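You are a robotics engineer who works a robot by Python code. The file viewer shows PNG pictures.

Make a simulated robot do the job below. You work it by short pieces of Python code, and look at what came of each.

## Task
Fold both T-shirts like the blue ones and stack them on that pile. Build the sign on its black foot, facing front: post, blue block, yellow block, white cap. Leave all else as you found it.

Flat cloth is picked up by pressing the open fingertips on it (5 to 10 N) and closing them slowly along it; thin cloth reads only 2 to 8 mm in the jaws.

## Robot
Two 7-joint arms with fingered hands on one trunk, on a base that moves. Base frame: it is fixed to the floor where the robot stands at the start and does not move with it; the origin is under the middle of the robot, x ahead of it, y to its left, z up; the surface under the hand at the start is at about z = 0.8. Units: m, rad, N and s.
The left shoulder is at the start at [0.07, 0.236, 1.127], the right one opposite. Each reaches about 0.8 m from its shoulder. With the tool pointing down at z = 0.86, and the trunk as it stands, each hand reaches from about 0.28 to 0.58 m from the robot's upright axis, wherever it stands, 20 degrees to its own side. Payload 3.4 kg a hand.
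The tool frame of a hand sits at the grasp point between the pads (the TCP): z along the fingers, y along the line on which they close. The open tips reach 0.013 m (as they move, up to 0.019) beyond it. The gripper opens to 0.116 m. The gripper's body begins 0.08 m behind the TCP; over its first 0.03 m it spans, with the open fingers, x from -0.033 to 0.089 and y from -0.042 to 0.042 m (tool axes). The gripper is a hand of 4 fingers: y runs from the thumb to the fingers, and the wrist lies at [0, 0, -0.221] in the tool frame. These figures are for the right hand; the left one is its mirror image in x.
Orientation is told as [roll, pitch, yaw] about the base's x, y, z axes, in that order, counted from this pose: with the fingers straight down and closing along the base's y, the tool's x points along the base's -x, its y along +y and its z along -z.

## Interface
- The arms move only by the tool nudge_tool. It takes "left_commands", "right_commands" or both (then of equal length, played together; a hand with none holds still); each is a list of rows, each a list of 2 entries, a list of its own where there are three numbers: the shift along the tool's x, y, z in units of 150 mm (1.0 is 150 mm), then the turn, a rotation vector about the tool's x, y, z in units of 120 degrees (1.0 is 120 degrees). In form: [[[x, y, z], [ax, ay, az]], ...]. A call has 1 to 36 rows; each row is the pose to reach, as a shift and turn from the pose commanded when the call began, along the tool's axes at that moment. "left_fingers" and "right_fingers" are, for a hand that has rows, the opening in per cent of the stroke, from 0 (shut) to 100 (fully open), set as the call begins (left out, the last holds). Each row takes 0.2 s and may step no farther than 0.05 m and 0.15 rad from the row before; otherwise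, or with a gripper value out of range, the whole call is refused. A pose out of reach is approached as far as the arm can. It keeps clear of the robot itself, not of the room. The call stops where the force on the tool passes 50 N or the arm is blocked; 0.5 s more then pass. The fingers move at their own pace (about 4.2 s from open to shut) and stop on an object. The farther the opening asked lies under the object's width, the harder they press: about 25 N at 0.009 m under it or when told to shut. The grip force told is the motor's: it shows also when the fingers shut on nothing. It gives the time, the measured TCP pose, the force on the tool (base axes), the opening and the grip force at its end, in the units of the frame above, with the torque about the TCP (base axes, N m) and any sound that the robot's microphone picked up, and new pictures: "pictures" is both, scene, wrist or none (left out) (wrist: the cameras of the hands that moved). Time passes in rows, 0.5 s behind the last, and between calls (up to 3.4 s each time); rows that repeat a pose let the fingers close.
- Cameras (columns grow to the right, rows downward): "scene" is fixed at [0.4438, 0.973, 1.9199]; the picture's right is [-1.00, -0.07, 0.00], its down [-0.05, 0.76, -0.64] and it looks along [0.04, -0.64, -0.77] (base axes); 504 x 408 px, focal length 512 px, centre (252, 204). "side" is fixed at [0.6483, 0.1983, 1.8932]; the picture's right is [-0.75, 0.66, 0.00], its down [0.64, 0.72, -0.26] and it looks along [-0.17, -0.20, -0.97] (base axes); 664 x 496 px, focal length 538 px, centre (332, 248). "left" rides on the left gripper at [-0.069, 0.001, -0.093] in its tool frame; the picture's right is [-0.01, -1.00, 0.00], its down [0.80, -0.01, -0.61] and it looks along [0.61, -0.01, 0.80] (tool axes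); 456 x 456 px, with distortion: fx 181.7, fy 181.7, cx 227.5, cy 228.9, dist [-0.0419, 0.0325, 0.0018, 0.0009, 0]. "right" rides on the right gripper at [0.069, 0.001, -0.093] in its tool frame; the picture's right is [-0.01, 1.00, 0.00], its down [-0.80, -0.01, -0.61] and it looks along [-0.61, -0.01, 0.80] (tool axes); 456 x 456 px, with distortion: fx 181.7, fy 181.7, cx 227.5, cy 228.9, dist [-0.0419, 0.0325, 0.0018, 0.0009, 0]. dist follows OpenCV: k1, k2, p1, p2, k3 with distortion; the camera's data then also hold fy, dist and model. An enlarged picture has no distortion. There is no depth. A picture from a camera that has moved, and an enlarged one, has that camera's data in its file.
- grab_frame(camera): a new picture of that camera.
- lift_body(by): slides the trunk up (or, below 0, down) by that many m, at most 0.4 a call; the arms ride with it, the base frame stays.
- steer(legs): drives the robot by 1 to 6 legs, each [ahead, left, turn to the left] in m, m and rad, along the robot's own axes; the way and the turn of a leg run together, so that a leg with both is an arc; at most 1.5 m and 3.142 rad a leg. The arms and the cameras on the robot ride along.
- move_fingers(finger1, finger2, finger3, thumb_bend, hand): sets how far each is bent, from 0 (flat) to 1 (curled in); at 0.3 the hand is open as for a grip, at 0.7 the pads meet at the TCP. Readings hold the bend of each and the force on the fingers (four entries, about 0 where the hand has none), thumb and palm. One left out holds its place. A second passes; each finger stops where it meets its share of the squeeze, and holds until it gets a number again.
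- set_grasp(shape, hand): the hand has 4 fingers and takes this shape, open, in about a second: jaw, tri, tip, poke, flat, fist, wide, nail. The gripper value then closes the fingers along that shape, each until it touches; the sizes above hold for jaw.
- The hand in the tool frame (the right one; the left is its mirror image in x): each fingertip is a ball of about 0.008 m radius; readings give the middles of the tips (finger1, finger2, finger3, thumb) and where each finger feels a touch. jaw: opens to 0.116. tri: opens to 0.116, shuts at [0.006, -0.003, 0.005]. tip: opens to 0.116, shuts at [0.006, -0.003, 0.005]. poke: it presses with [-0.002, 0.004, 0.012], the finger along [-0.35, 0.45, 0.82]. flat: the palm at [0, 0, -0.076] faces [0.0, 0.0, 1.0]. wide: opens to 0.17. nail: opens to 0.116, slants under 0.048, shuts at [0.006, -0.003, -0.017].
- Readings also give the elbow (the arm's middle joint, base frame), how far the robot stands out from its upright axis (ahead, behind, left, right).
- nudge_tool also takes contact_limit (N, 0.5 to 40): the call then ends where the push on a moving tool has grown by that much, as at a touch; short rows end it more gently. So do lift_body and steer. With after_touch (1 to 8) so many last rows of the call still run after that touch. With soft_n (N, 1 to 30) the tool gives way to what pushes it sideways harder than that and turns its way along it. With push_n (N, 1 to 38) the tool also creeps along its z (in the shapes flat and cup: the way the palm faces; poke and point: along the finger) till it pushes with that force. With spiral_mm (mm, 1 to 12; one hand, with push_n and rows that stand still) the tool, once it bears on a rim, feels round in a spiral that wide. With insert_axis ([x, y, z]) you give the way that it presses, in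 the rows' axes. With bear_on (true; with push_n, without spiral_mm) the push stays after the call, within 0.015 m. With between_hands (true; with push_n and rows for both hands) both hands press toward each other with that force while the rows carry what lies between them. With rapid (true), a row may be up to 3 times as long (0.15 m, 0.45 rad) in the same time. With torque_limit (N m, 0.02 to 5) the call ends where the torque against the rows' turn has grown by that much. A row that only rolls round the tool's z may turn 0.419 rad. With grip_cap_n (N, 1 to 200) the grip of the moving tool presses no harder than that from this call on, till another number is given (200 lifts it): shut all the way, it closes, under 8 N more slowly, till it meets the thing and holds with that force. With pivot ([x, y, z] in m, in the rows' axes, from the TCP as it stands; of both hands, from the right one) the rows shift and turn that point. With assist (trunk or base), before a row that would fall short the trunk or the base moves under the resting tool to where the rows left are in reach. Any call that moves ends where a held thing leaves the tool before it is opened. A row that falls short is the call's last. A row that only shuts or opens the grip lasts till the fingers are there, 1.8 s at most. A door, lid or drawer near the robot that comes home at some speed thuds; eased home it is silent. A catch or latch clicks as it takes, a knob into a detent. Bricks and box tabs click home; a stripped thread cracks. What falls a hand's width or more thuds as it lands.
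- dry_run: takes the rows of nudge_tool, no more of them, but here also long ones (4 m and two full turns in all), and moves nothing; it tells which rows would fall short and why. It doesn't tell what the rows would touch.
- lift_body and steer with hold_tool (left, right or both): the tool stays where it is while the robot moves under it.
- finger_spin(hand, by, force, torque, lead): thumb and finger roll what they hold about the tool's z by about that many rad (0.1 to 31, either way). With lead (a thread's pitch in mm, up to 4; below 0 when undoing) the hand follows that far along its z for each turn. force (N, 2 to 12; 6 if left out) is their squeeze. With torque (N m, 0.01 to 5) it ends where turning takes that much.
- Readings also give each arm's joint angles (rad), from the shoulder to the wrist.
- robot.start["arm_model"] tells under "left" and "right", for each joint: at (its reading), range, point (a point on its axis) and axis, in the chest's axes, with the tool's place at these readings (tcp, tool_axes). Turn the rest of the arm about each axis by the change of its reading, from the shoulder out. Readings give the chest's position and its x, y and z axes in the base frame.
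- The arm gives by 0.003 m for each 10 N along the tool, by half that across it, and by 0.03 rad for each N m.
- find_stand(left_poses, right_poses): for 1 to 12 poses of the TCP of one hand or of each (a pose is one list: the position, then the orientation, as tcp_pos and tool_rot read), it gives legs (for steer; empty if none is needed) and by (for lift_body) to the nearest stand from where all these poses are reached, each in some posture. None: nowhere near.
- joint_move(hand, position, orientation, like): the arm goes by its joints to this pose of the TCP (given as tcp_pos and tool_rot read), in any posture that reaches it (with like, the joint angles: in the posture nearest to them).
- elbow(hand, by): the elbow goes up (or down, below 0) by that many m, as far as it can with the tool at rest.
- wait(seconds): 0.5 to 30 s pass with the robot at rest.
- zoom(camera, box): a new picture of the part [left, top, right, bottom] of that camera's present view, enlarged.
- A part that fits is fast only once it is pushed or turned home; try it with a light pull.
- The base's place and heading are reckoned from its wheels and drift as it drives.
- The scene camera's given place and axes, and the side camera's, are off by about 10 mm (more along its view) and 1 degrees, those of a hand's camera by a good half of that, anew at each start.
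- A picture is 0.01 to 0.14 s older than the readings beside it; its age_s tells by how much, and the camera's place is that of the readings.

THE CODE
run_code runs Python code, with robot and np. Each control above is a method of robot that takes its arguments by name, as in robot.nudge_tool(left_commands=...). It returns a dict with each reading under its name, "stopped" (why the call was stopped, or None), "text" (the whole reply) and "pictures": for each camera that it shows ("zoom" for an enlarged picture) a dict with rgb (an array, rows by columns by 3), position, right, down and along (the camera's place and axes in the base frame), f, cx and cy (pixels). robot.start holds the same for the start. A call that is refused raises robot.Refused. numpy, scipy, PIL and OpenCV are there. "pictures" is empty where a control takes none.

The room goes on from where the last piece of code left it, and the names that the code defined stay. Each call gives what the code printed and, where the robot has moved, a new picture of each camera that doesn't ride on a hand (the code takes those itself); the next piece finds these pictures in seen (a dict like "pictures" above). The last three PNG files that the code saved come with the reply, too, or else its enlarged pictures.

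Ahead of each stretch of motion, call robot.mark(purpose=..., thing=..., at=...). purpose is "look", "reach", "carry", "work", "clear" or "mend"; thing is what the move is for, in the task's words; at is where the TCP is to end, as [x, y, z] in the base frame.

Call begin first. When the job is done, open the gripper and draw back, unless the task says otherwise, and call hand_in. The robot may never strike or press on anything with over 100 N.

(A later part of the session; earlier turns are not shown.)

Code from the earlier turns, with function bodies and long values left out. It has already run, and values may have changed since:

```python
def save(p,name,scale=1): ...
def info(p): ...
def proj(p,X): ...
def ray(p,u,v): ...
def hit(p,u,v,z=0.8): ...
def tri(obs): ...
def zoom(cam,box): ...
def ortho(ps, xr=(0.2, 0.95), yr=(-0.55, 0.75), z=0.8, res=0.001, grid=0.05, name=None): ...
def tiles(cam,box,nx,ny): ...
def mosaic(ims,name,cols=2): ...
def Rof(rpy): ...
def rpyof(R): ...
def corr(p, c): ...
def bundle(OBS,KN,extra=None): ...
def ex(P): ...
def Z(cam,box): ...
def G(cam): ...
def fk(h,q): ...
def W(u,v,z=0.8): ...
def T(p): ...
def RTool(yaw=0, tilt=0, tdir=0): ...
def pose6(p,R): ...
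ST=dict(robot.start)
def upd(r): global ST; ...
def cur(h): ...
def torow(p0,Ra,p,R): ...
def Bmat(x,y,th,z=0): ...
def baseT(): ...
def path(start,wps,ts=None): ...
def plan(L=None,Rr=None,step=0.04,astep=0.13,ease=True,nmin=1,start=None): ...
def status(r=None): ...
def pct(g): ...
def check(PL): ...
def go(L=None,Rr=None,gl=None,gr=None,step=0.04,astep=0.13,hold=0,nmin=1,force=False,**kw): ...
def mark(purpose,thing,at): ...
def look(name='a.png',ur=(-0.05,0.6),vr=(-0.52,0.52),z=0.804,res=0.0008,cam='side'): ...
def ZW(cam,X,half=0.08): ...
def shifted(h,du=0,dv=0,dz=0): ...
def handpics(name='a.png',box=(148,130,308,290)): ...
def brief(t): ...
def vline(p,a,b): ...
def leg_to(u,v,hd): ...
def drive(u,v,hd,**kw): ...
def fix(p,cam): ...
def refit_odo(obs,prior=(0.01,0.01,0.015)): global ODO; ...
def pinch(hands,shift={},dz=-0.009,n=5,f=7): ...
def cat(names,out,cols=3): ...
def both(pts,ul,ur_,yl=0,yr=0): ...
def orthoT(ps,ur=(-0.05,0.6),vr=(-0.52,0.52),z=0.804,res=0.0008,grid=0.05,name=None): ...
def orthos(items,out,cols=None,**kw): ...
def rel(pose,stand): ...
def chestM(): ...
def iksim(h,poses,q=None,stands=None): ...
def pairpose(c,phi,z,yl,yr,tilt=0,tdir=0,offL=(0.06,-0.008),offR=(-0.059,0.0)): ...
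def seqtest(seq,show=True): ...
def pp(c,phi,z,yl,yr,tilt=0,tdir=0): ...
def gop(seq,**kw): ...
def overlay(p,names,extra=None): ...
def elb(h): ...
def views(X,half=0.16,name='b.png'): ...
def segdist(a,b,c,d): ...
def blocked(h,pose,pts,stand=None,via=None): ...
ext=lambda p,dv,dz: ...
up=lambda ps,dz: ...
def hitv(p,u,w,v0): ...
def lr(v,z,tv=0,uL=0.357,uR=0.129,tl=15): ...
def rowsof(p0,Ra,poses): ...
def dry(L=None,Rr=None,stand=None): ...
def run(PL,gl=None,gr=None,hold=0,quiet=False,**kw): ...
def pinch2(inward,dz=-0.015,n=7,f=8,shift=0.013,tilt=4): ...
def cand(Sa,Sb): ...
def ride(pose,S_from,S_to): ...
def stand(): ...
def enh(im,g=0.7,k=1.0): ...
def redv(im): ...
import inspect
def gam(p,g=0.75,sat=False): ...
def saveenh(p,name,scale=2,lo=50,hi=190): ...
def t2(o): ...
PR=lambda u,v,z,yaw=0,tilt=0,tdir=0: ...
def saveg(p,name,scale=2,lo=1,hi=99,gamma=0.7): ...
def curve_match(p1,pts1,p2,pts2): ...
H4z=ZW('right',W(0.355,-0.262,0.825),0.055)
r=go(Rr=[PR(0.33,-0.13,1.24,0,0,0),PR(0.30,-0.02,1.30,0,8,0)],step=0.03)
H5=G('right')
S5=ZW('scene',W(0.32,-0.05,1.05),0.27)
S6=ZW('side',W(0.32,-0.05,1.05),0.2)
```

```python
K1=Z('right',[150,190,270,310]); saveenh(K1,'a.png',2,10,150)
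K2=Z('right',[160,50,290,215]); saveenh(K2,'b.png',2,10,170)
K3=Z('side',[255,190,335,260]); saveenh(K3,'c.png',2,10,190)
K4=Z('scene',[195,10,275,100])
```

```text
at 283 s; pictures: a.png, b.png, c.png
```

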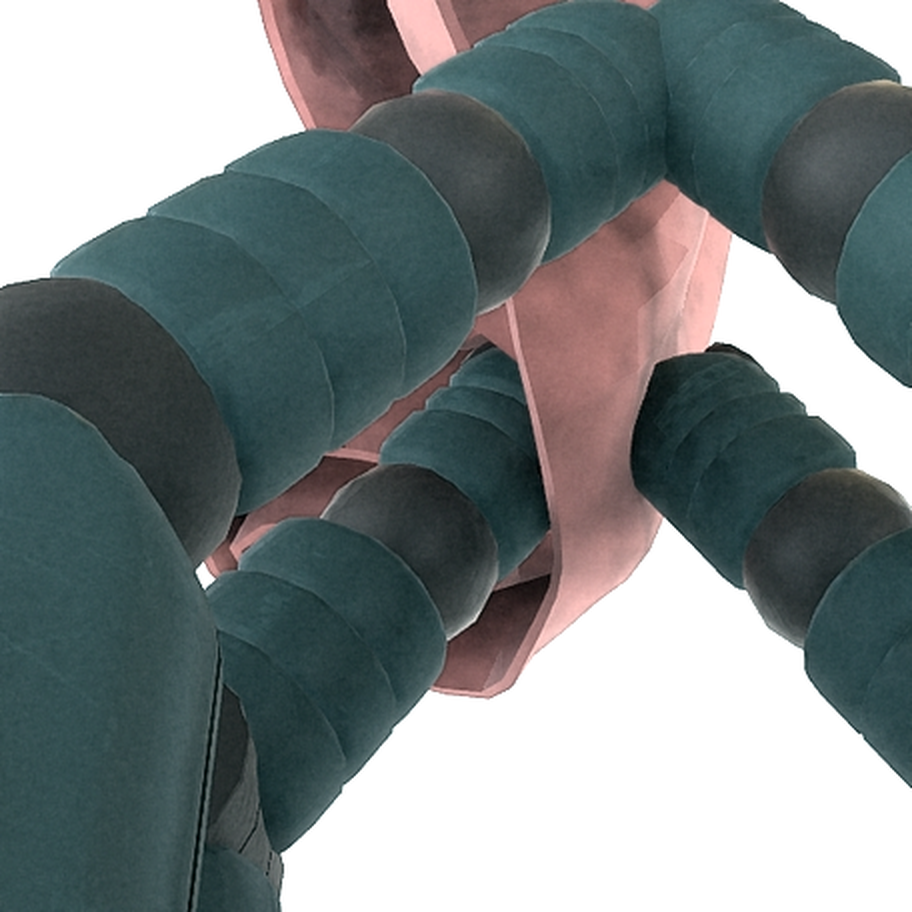

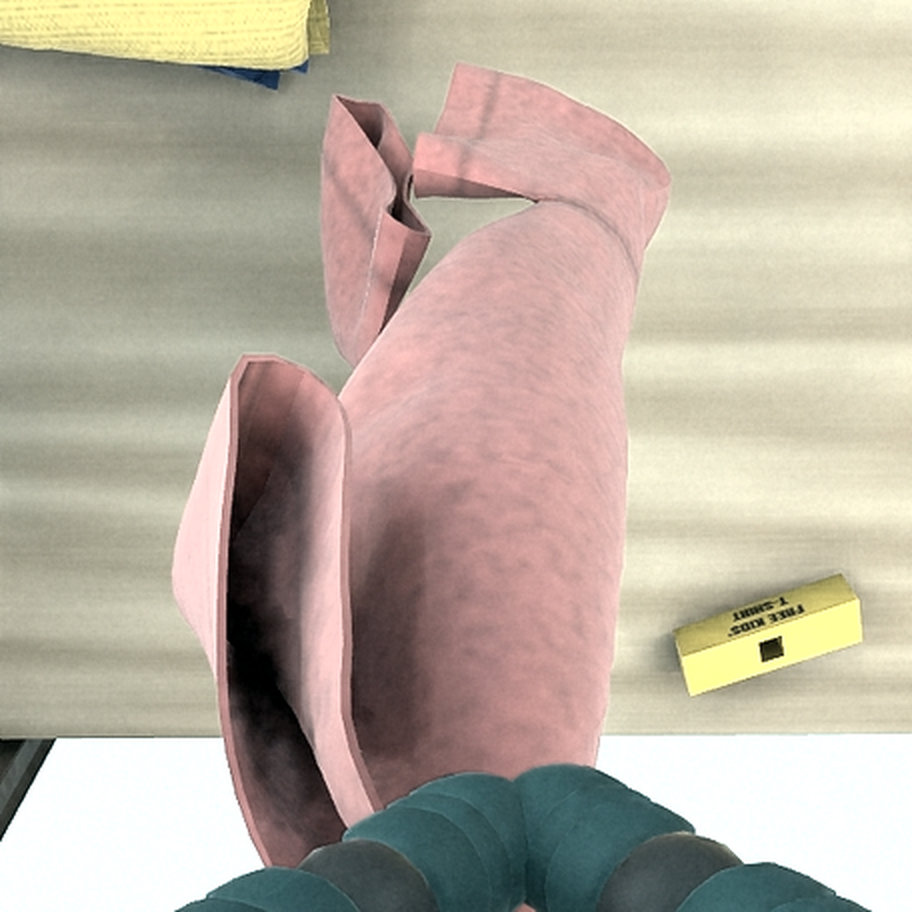

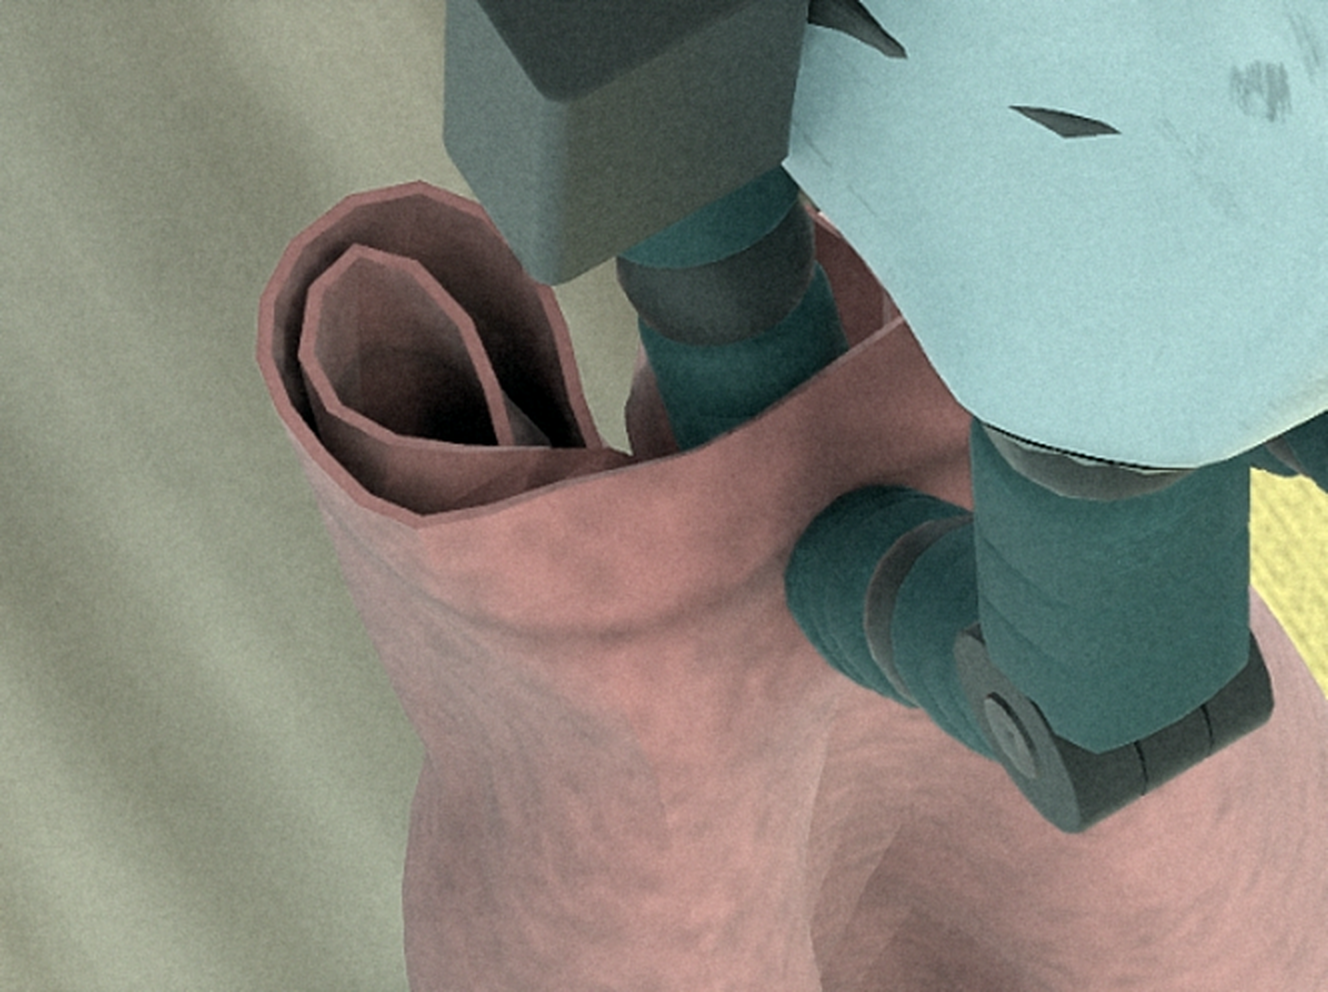

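```python
for st in [None,(-0.21,0.04,-8,1.426)]:
    print(st)
    print(dry(L=[PR(0.25,0.22,1.13,-30,35,-50),PR(0.27,0.15,1.13,-55,70,-55)],Rr=[PR(0.30,-0.02,1.30,65,8,0),PR(0.30,-0.02,1.30,130,8,0)],stand=st))
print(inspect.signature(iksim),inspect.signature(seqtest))
print(T(G('side')['position']),T(G('scene')['position']))
```

```text
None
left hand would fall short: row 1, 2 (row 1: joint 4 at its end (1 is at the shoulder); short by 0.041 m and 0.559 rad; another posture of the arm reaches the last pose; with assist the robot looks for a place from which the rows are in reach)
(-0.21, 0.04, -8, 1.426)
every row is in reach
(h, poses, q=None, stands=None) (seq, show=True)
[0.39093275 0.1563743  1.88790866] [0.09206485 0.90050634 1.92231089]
at 286 s; pictures: scene, side
```

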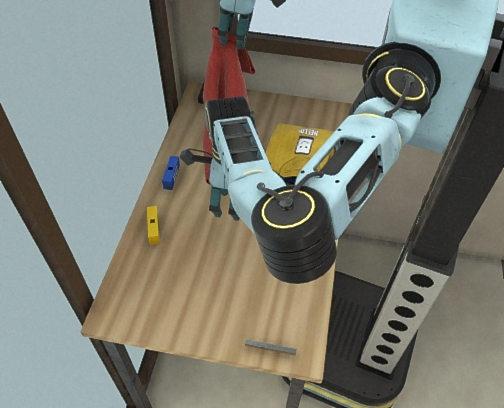

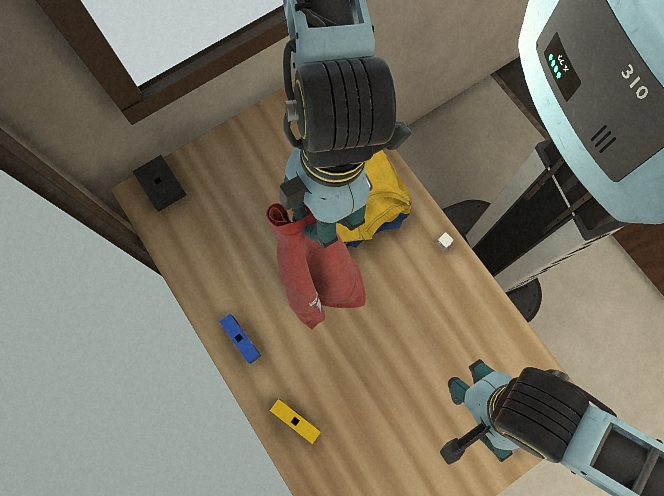

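```python
mark('reach','red T-shirt',W(0.31,0.06,1.17))
r=drive(-0.205,0.05,-8,hold_tool='right')
Lp=[PR(0.24,0.23,1.13,-35,30,-60),PR(0.29,0.16,1.15,-72,62,-72)]
Rp=[PR(0.30,-0.02,1.30,70,8,0),PR(0.30,-0.02,1.30,140,8,0)]
print(dry(L=Lp,Rr=Rp))
r=go(L=Lp,Rr=Rp,gl=0.045,astep=0.14)
print(elb('left'),elb('right'))
L1=G('left'); save(L1,'a.png',2)
S5=ZW('scene',W(0.31,-0.02,1.17),0.18); saveenh(S5,'b.png',2,30,190)
S6=ZW('side',W(0.31,-0.02,1.2),0.13); saveenh(S6,'c.png',1.6,30,190)
```

```text
leg [-0.076 -0.027  0.069]
left T [0.1468 0.2909 1.1313] z-ax [-0.01  0.   -1.  ] y-ax [-0.07  1.    0.  ] F [-0.5 -0.2  0.1] gap 0.0407 grip 0.1 q [1.84, 1.49, -2.14, 2.42, -1.79, 1.36, -0.41]
right T [ 0.3011 -0.0203  1.2995] z-ax [ 0.13 -0.   -0.99] y-ax [-0.  1. -0.] F [-0.8  0.3 -0.3] gap 0.0 grip 24.5 q [1.92, 0.23, -1.74, 1.4, 1.81, -1.48, -0.57]
t 288.5 base (array([-0.2064,  0.0511]), np.float64(-8.19), 1.4268)
every row is in reach
left T [0.2887 0.1582 1.1505] z-ax [ 0.27 -0.84 -0.47] y-ax [0.95 0.31 0.  ] F [ 0.6  0.6 -1.5] gap 0.0458 grip 0.1 q [0.97, 1.33, -1.46, 1.94, -0.66, 0.42, -3.0]
right T [ 0.2983 -0.0211  1.3003] z-ax [ 0.14  0.   -0.99] y-ax [-0.64 -0.77 -0.09] F [-0.   0.3  0. ] gap 0.0 grip 25.0 q [1.83, 0.26, -1.62, 1.43, 1.7, -1.55, -2.98]
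   left joints allow a turn about the tool's z of : [0.0, -6.283]
   right joints allow a turn about the tool's z of : [6.109, 0.0]
t 294.3 base (array([-0.2064,  0.0511]), np.float64(-8.19), 1.4275)
[0.00963381 0.52246089 1.379     ] [ 0.08454683 -0.26876983  1.497     ]
at 296 s; pictures: scene, side, a.png, b.png, c.png
```

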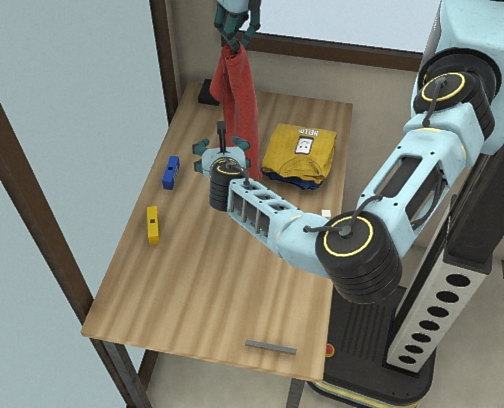

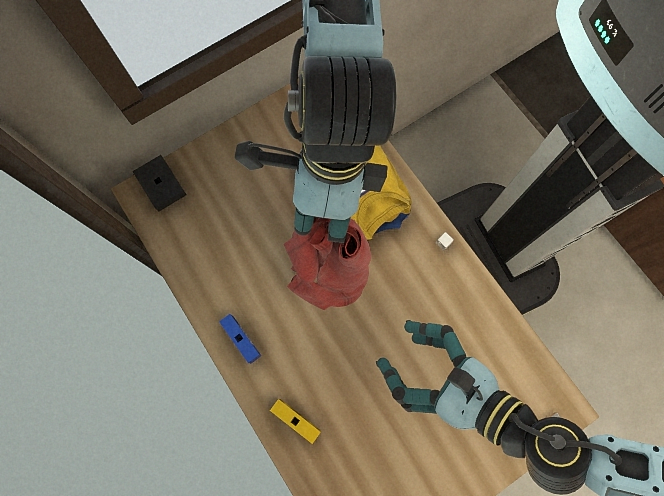

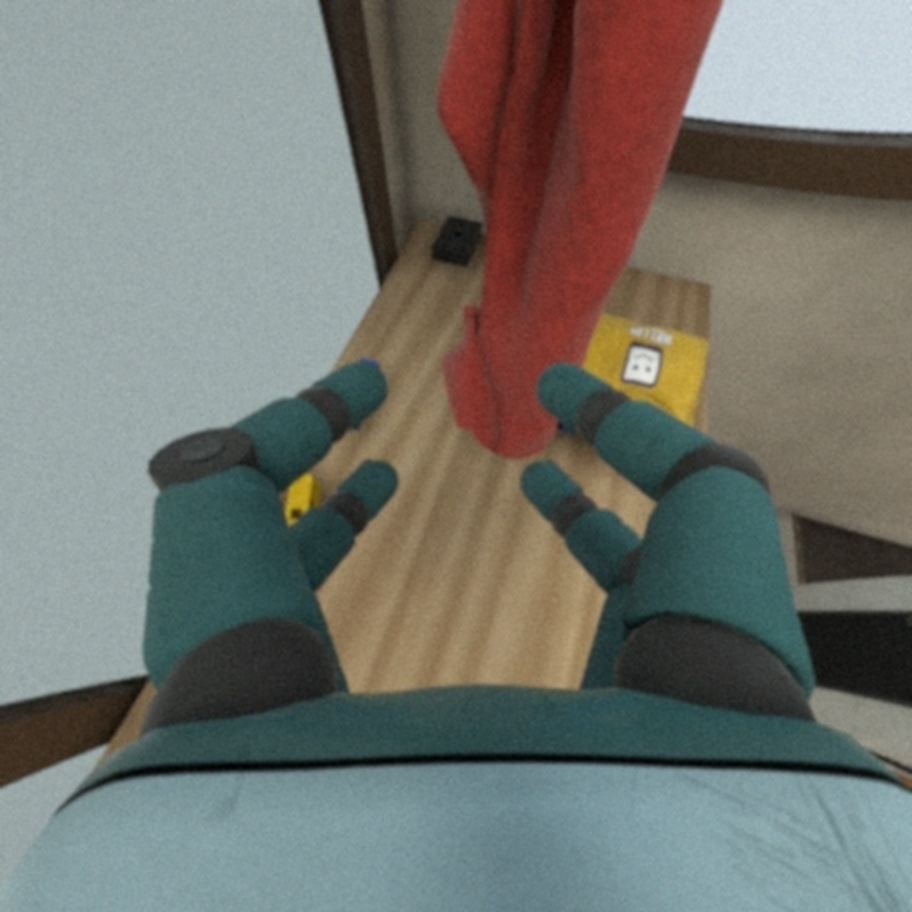

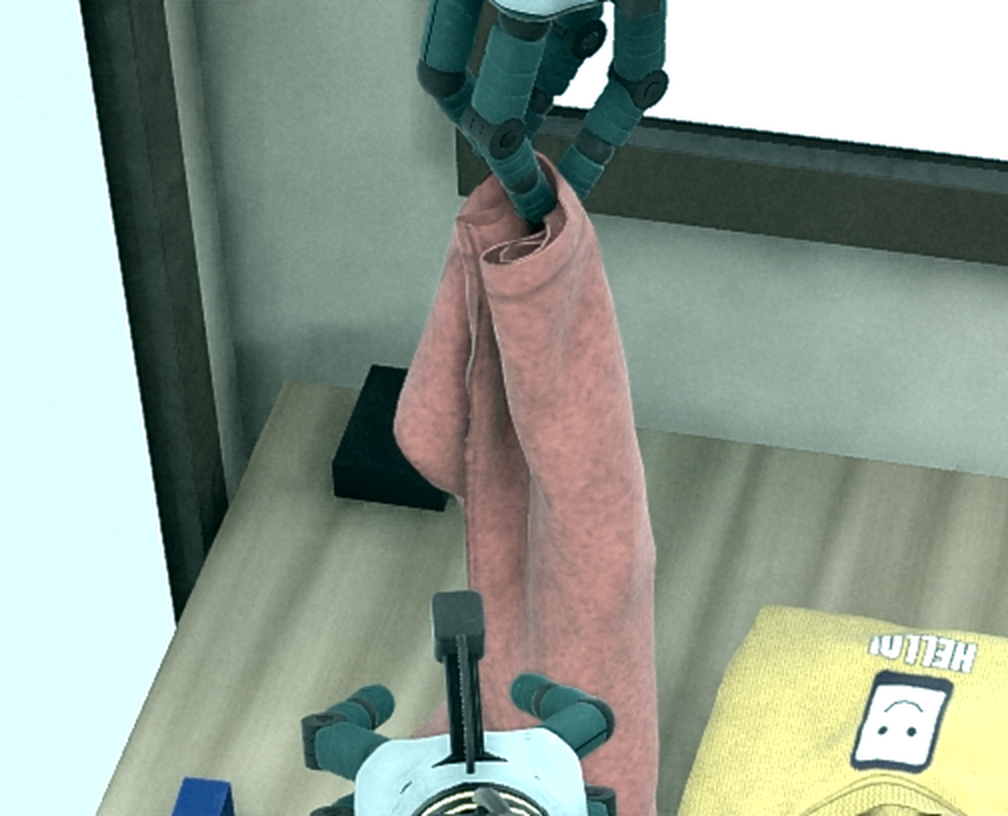

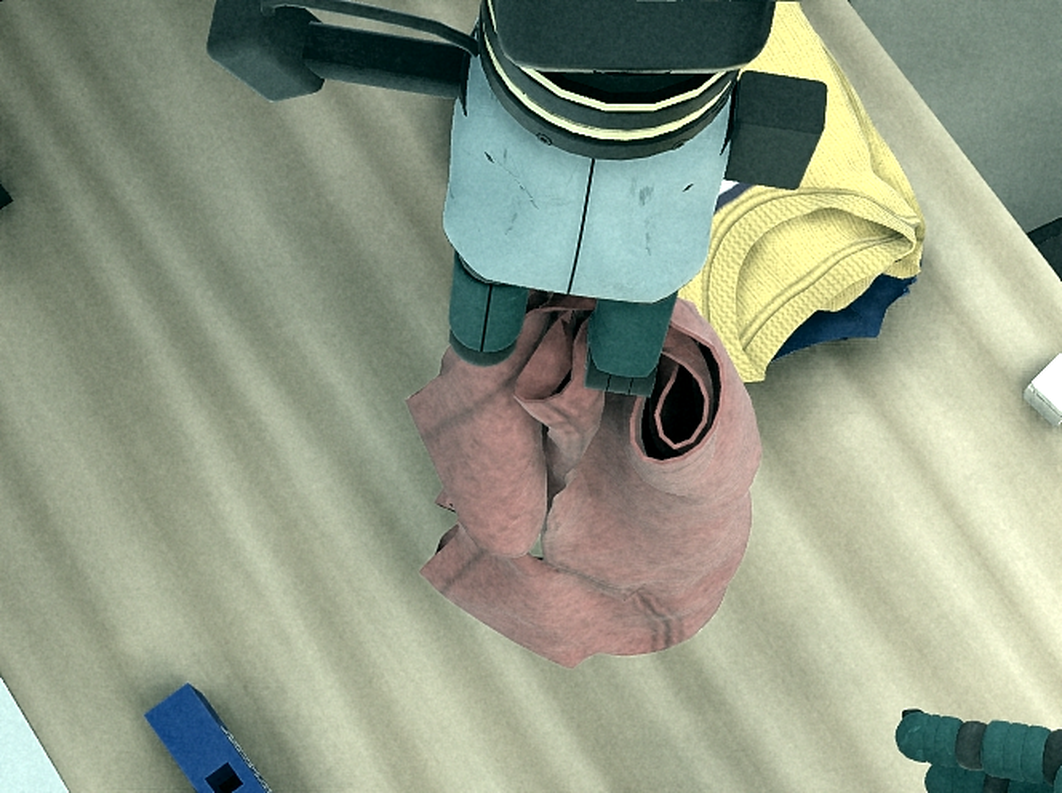

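```python
M1=Z('scene',[200,25,270,100]); saveenh(M1,'a.png',2,20,190)
M2=Z('side',[280,205,375,285]); saveenh(M2,'b.png',2,20,190)
M3=Z('right',[130,90,290,290]); saveenh(M3,'c.png',2,10,170)
```

```text
at 296 s; pictures: a.png, b.png, c.png
```

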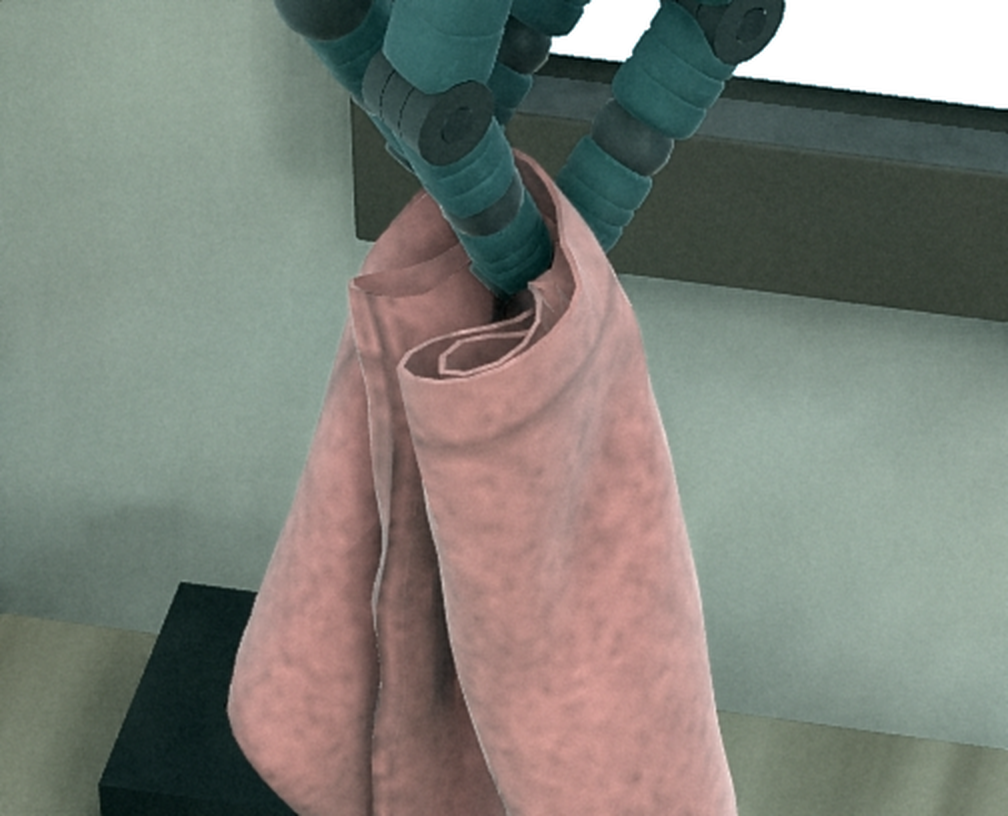

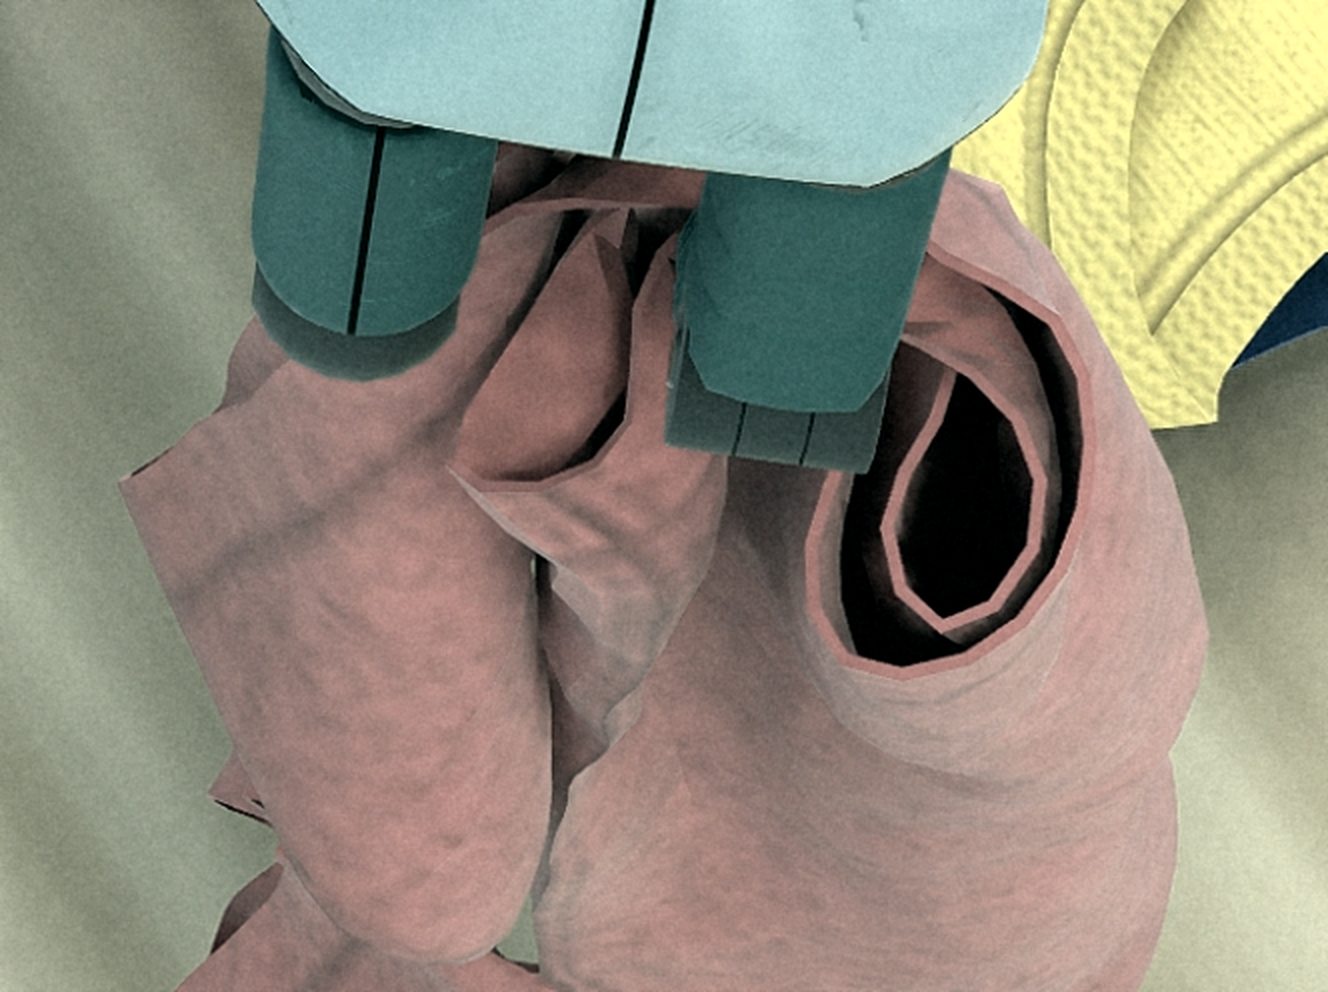

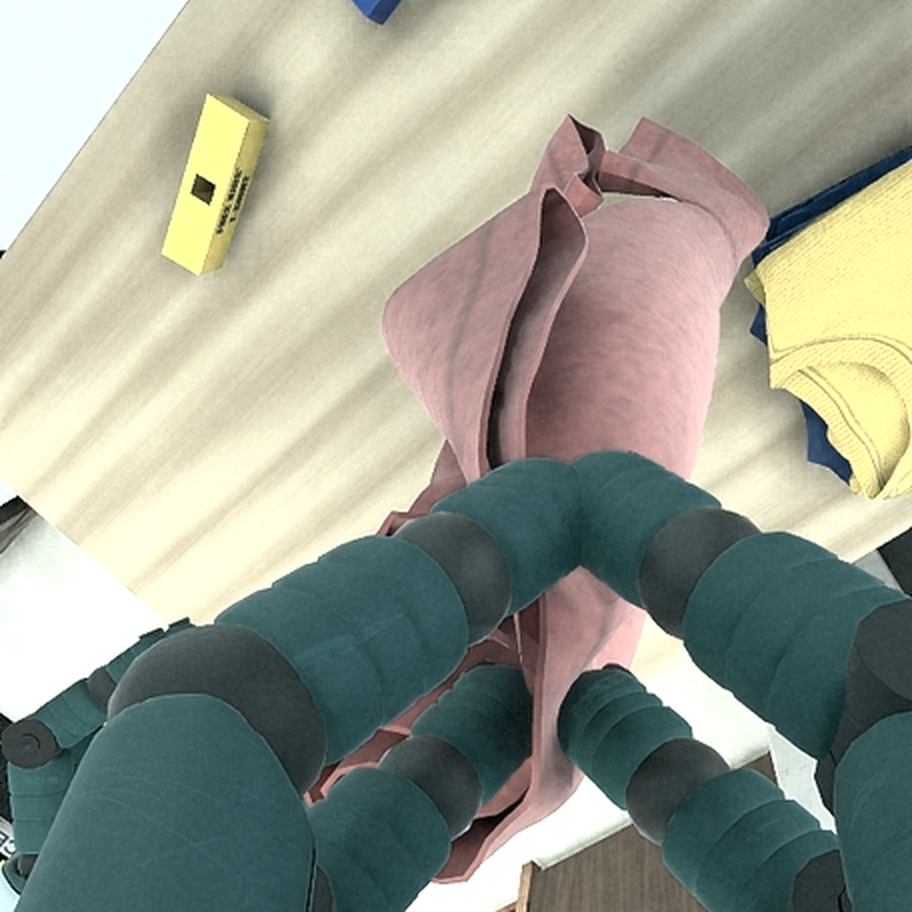

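```python
for k,o in {'F':[(M1,352,282),(M2,455,468)],'loop':[(M1,403,368),(M2,850,658)],'loop2':[(M1,445,374),(M2,945,625)],'N':[(M2,122,484),(M3,548,190)],'Nbulge':[(M2,440,960),(M1,230,700)],'Nb2':[(M2,440,960),(M3,385,320)]}.items():
    r=t2(o); print(k,np.round(T(r[0]),3),np.round(r[1],1).tolist())
def curve_match(p1,pts1,p2,pts2,zr=(0.8,0.88)):
    pts2=np.array(pts2,float); d=np.vstack([np.linspace(pts2[i],pts2[i+1],30) for i in range(len(pts2)-1)])
    for q in pts1:
        best=None
        for z in np.arange(zr[0],zr[1],0.0005):
            X=hit(p1,q[0]/2,q[1]/2,z); uv=np.array(proj(p2,X)).ravel()[:2]*2
            e=np.min(np.linalg.norm(d-uv,axis=1))
            if best is None or e<best[0]: best=(e,X)
        print(q,np.round(T(best[1]),3),round(best[0],1))
print('seam')
curve_match(M1,[(352,320),(362,370),(372,430),(383,510),(378,590),(380,680),(373,790)],M2,[(455,468),(500,525),(550,565),(600,650),(610,720),(605,750),(570,780),(555,860),(535,920),(540,970)],(1.05,1.32))
print('hem of F flap')
curve_match(M2,[(490,487),(560,482),(625,425),(640,300)],M1,[(352,282),(390,297),(430,288),(470,262),(480,250)],(1.25,1.33))
print(T(cur('right')[0]),r if False else ST.get('right_fingertips') if isinstance(ST,dict) else '')
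p,Rm=cur('right')
for t in ST['right_fingertips']: print(np.round(T(p+Rm@np.array(t)),3))
print(ST['right_finger forces'])
```

```text
F [ 0.323 -0.003  1.275] [[1.5, -0.3], [-1.8, 2.5]]
loop [0.304 0.035 1.285] [[1.7, -0.4], [-2.0, 2.9]]
loop2 [0.295 0.038 1.287] [[1.8, -0.4], [-2.1, 3.0]]
N [ 0.344 -0.046  1.187] [[-1.0, 0.2], [0.2, 0.4]]
Nbulge [0.345 0.019 1.187] [[-4.3, 6.2], [3.9, -0.8]]
Nb2 [0.346 0.013 1.162] [[-15.0, 6.1], [3.5, 5.9]]
seam
(352, 320) [0.32  0.011 1.276] 1.8
(362, 370) [0.319 0.009 1.264] 1.2
(372, 430) [0.318 0.009 1.25 ] 1.0
(383, 510) [0.316 0.009 1.231] 0.6
(378, 590) [0.317 0.011 1.213] 2.0
(380, 680) [0.318 0.01  1.189] 1.7
(373, 790) [0.321 0.006 1.157] 0.5
hem of F flap
(490, 487) [0.321 0.    1.277] 0.8
(560, 482) [0.315 0.004 1.278] 0.5
(625, 425) [0.307 0.003 1.28 ] 0.6
(640, 300) [ 0.3   -0.006  1.282] 0.6
[ 0.29827545 -0.0210712   1.3003    ] [[0.0192, 0.0067, 0.0064], [-0.0191, 0.0073, 0.0063], [-0.0188, -0.0095, 0.0065], [0.0177, -0.0025, 0.0051]]
[ 0.309 -0.039  1.295]
[ 0.28  -0.014  1.291]
[ 0.291 -0.002  1.293]
[ 0.314 -0.031  1.297]
[0.0, 0.1, 0.0, 0.0, 0.0, 0.1]
at 296 s; pictures: none, as the robot has not moved
```

```python
def PH(P,alpha,back=0.0,tilt=88,xoff=0.019,hand='left'):
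    # pose with the pair at tool x=xoff on P; hand comes from azimuth alpha, camera below
    Rm=RTool(alpha if hand=='left' else alpha+180,tilt,alpha+180)
    return (W(*P)-Rm@np.array([xoff,0,0.005+back]),Rm)
print(np.round(T(W(0,0,0)+RTool(65,88,245)[:,0])-T(W(0,0,0)),2))
Rp=[PR(0.28,0.0,1.30,144,8,0),PR(0.26,0.02,1.30,149,8,0),PR(0.24,0.035,1.30,153,8,0)]
Lp=[PR(0.30,0.17,1.18,-15,70,-85),PR(0.30,0.165,1.22,28,80,-100),PH((0.255,0.062,1.263),66,0.085)]
print(dry(L=Lp,Rr=Rp))
for al in (55,60,66,72):
    print(al,dry(L=Lp[:2]+[PH((0.255,0.062,1.263),al,0.085),PH((0.255,0.062,1.263),al,0)],Rr=Rp+[Rp[-1]]))
```

```text
[-0.01 -0.03  1.  ]
every row is in reach
55 every row is in reach
60 every row is in reach
66 every row is in reach
72 every row is in reach
at 296 s; pictures: scene, side
```

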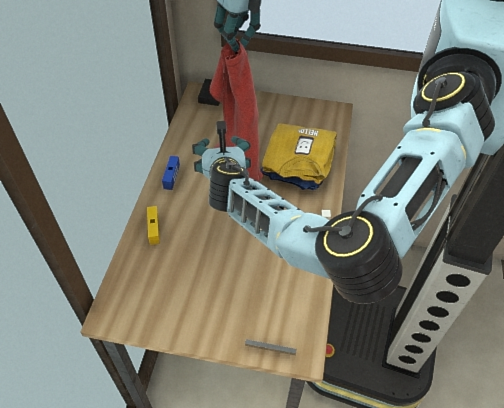

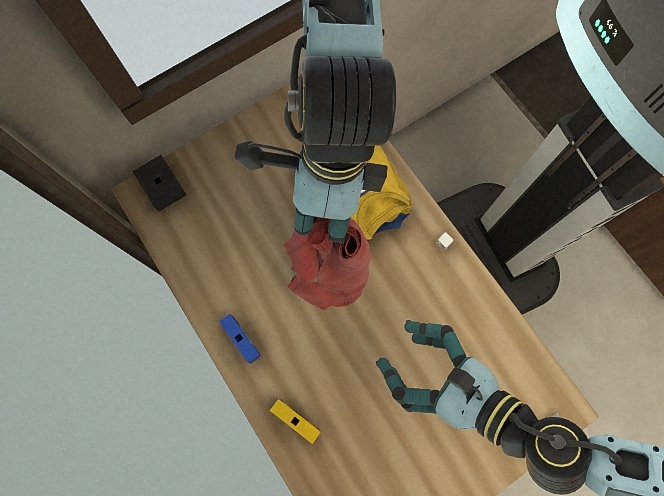

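```python
mark('reach','red T-shirt',W(0.256,0.066,1.245))
Lp=[PR(0.30,0.17,1.18,-15,70,-85),PR(0.30,0.16,1.22,25,80,-103),PH((0.255,0.062,1.263),56,0.07)]
r=go(L=Lp,Rr=Rp,gl=0.03,astep=0.14)
print(elb('left'),elb('right'))
L1=G('left'); save(L1,'a.png',2)
Pn=W(0.255,0.06,1.26)
M1=ZW('scene',Pn,0.07); saveenh(M1,'b.png',2,20,190)
M2=ZW('side',Pn,0.06); saveenh(M2,'c.png',2,20,190)
```

```text
left T [0.2979 0.1257 1.247 ] z-ax [-0.56 -0.83 -0.03] y-ax [-0.83  0.56  0.  ] F [-0.  -0.6 -3.1] gap 0.0298 grip 0.1 q [1.33, 0.63, -1.76, 0.85, -0.04, 1.77, -0.39]
right T [0.24   0.0353 1.3   ] z-ax [ 0.14  0.   -0.99] y-ax [-0.45 -0.89 -0.06] F [ 0.1 -0.3 -0.1] gap 0.0 grip 24.6 q [1.86, 0.18, -1.59, 1.59, 1.72, -1.55, -2.97]
   left joints allow a turn about the tool's z of : [2.793, -3.665]
   right joints allow a turn about the tool's z of : [6.283, 0.0]
t 301.3 base (array([-0.2064,  0.0511]), np.float64(-8.19), 1.4271)
[0.14289174 0.38202113 1.366     ] [ 0.08808698 -0.2469188   1.505     ]
at 302 s; pictures: scene, side, a.png, b.png, c.png
```

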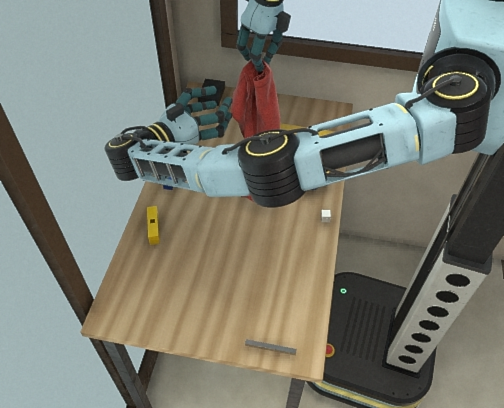

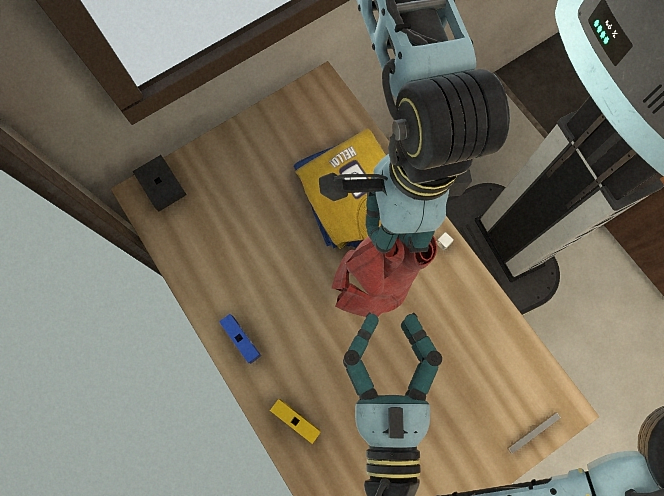

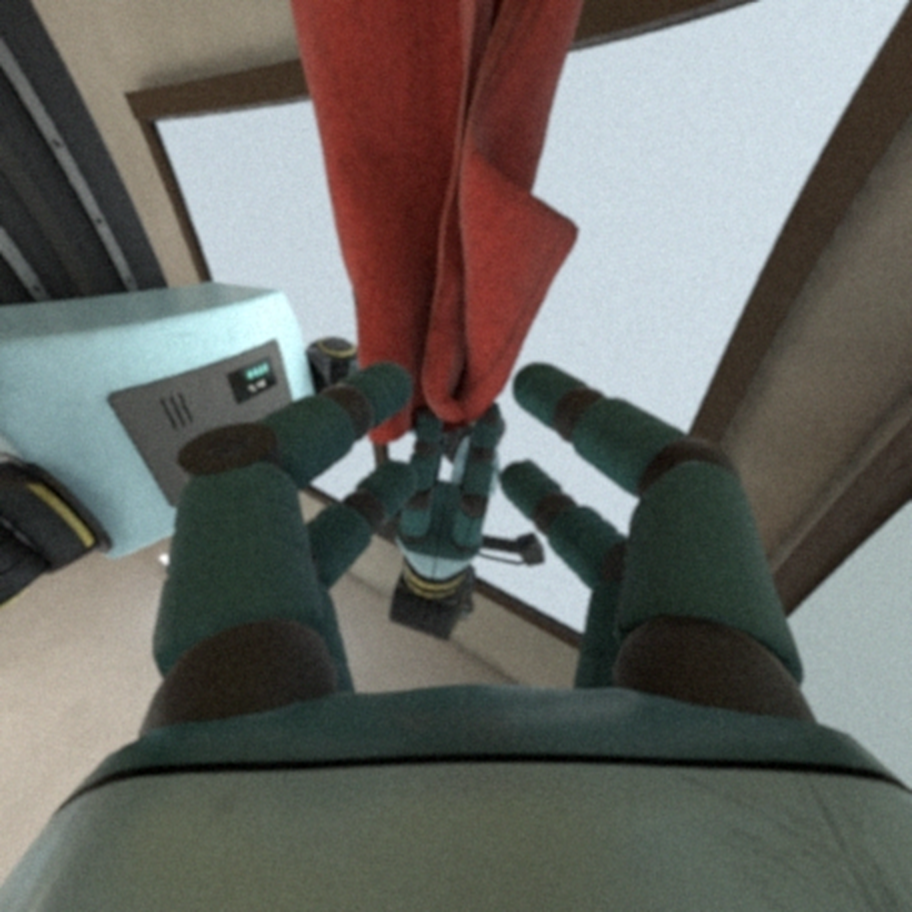

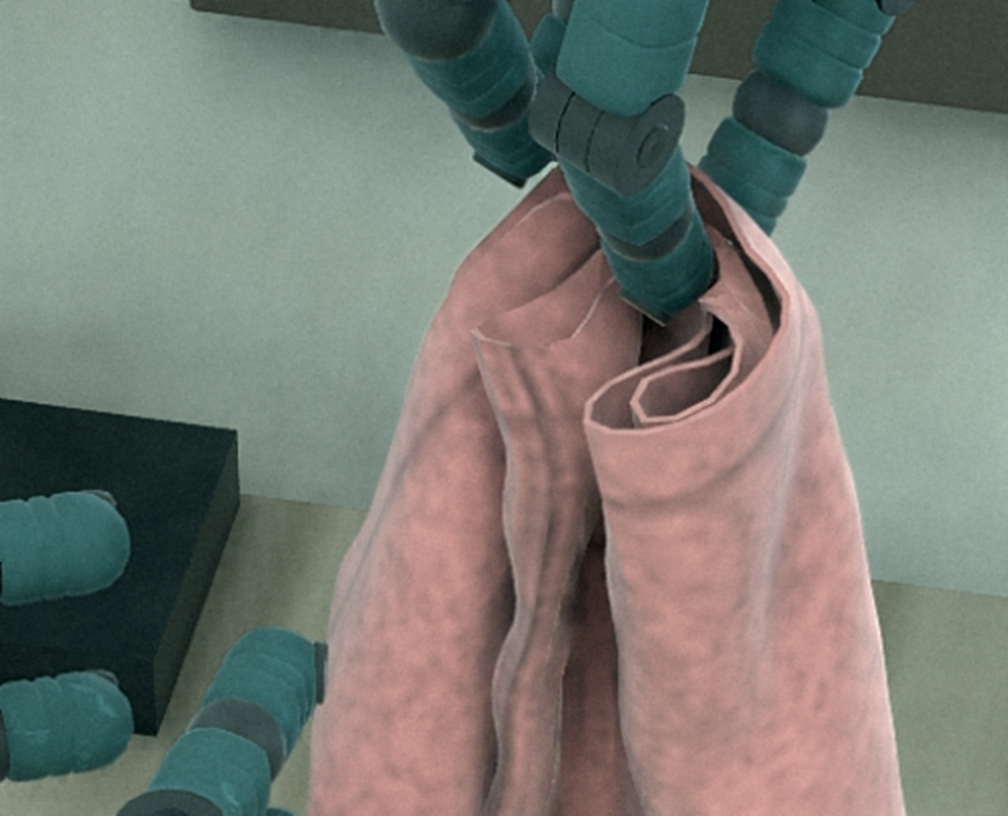

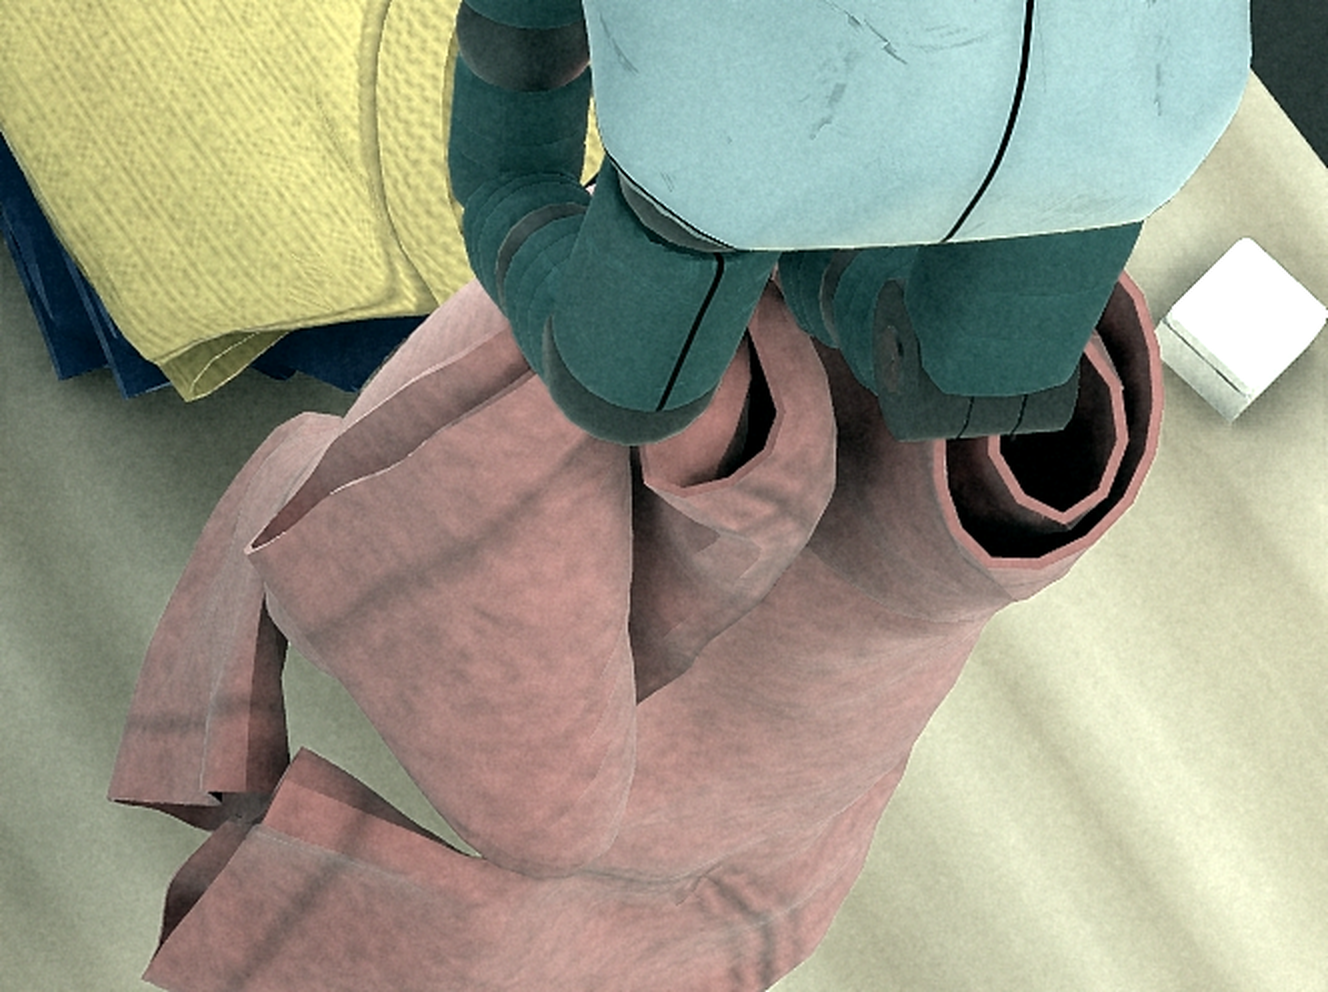

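```python
L2=Z('left',[180,140,270,230]); saveg(L2,'a.png',2)
def tf(h,X):
    p,Rm=cur(h); return Rm.T@(np.array(X)-p)
for k,o in {'F':[(M1,475,330),(M2,645,482)],'h2':[(M1,552,345),(M2,730,478)],'loop':[(M1,588,420),(M2,990,568)]}.items():
    r=t2(o); print(k,np.round(T(r[0]),3),np.round(tf('left',r[0]),3),np.round(r[1],1).tolist(), np.round(np.array(proj(L2,r[0]))*2))
p,Rm=cur('left')
for t in ST['left_fingertips']: 
    X=p+Rm@np.array(t); print(t,np.round(T(X),3),np.round(np.array(proj(M1,X))*2))
```

```text
F [0.26  0.06  1.275] [ 0.03  -0.005  0.075] [[1.3, -0.3], [-1.1, 1.5]] [534. 696.]
h2 [0.249 0.064 1.276] [0.031 0.006 0.078] [[-6.8, 2.4], [5.4, -8.5]] [429. 688.]
loop [0.235 0.092 1.285] [0.04  0.033 0.062] [[1.1, -0.3], [-0.9, 1.3]] [173. 832.]
[-0.0188, 0.0232, 0.0044] [0.277 0.136 1.228] [283. 834.]
[0.0193, 0.0228, 0.0039] [0.277 0.135 1.266] [280. 648.]
[0.019, -0.0233, 0.0052] [0.314 0.108 1.266] [ 91. 513.]
[-0.019, -0.0229, 0.0051] [0.314 0.109 1.228] [ 97. 700.]
at 302 s; pictures: a.png
```

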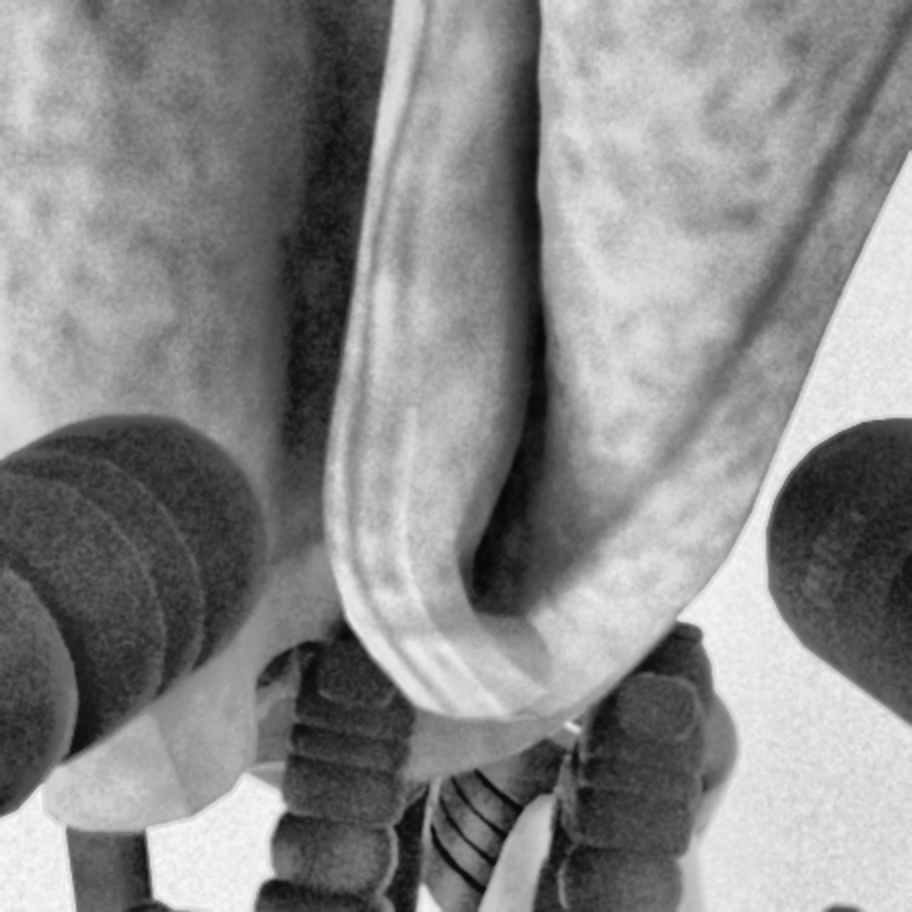

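```python
def hitdepth(h,p,u,v,zt):
    pp_,Rm=cur(h); o=np.array(p['position']); d=np.array(hit(p,u,v,o[2]+(0.05 if True else 0)))-o
    ot=Rm.T@(o-pp_); dt=Rm.T@d
    return ot+dt*(zt-ot[2])/dt[2]
for px in [(545,690),(420,705),(340,590),(470,590),(325,480),(510,470),(350,300),(530,300),(550,450),(280,480)]:
    print(px,[np.round(hitdepth('left',L2,px[0]/2,px[1]/2,z)[:2],3) for z in (0.068,0.075,0.085)])
curve=[(475,330),(485,385),(500,440),(505,520),(517,600),(500,660),(495,720),(490,800)]
pts2=np.array([(545,690),(470,650),(400,560),(385,470),(385,300),(395,200),(420,50),(430,0)],float)
d=np.vstack([np.linspace(pts2[i],pts2[i+1],30) for i in range(len(pts2)-1)])
for q in curve:
    best=None
    for z in np.arange(1.17,1.30,0.0005):
        X=hit(M1,q[0]/2,q[1]/2,z); uv=np.array(proj(L2,X)).ravel()[:2]*2
        e=np.min(np.linalg.norm(d-uv,axis=1))
        if best is None or e<best[0]: best=(e,X)
    print(q,np.round(tf('left',best[1]),3),round(best[0],1))
```

```text
(545, 690) [array([ 0.026, -0.006]), array([ 0.03 , -0.006]), array([ 0.036, -0.007])]
(420, 705) [array([0.028, 0.007]), array([0.032, 0.007]), array([0.038, 0.008])]
(340, 590) [array([0.014, 0.015]), array([0.018, 0.016]), array([0.023, 0.016])]
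(470, 590) [array([0.014, 0.002]), array([0.018, 0.002]), array([0.023, 0.002])]
(325, 480) [array([0.002, 0.016]), array([0.006, 0.017]), array([0.01 , 0.018])]
(510, 470) [array([ 0.001, -0.002]), array([ 0.004, -0.002]), array([ 0.009, -0.002])]
(350, 300) [array([-0.015,  0.013]), array([-0.013,  0.014]), array([-0.009,  0.014])]
(530, 300) [array([-0.015, -0.003]), array([-0.013, -0.003]), array([-0.01 , -0.004])]
(550, 450) [array([-0.001, -0.005]), array([ 0.002, -0.006]), array([ 0.006, -0.006])]
(280, 480) [array([0.002, 0.021]), array([0.006, 0.021]), array([0.01 , 0.022])]
(475, 330) [ 0.03  -0.006  0.075] 3.0
(485, 385) [0.024 0.    0.072] 3.1
(500, 440) [0.017 0.006 0.07 ] 0.9
(505, 520) [0.004 0.01  0.068] 1.8
(517, 600) [-0.014  0.01   0.071] 0.5
(500, 660) [-0.026  0.009  0.069] 2.6
(495, 720) [-0.041  0.007  0.07 ] 16.9
(490, 800) [-0.048  0.016  0.06 ] 155.3
at 302 s; pictures: none, as the robot has not moved
```

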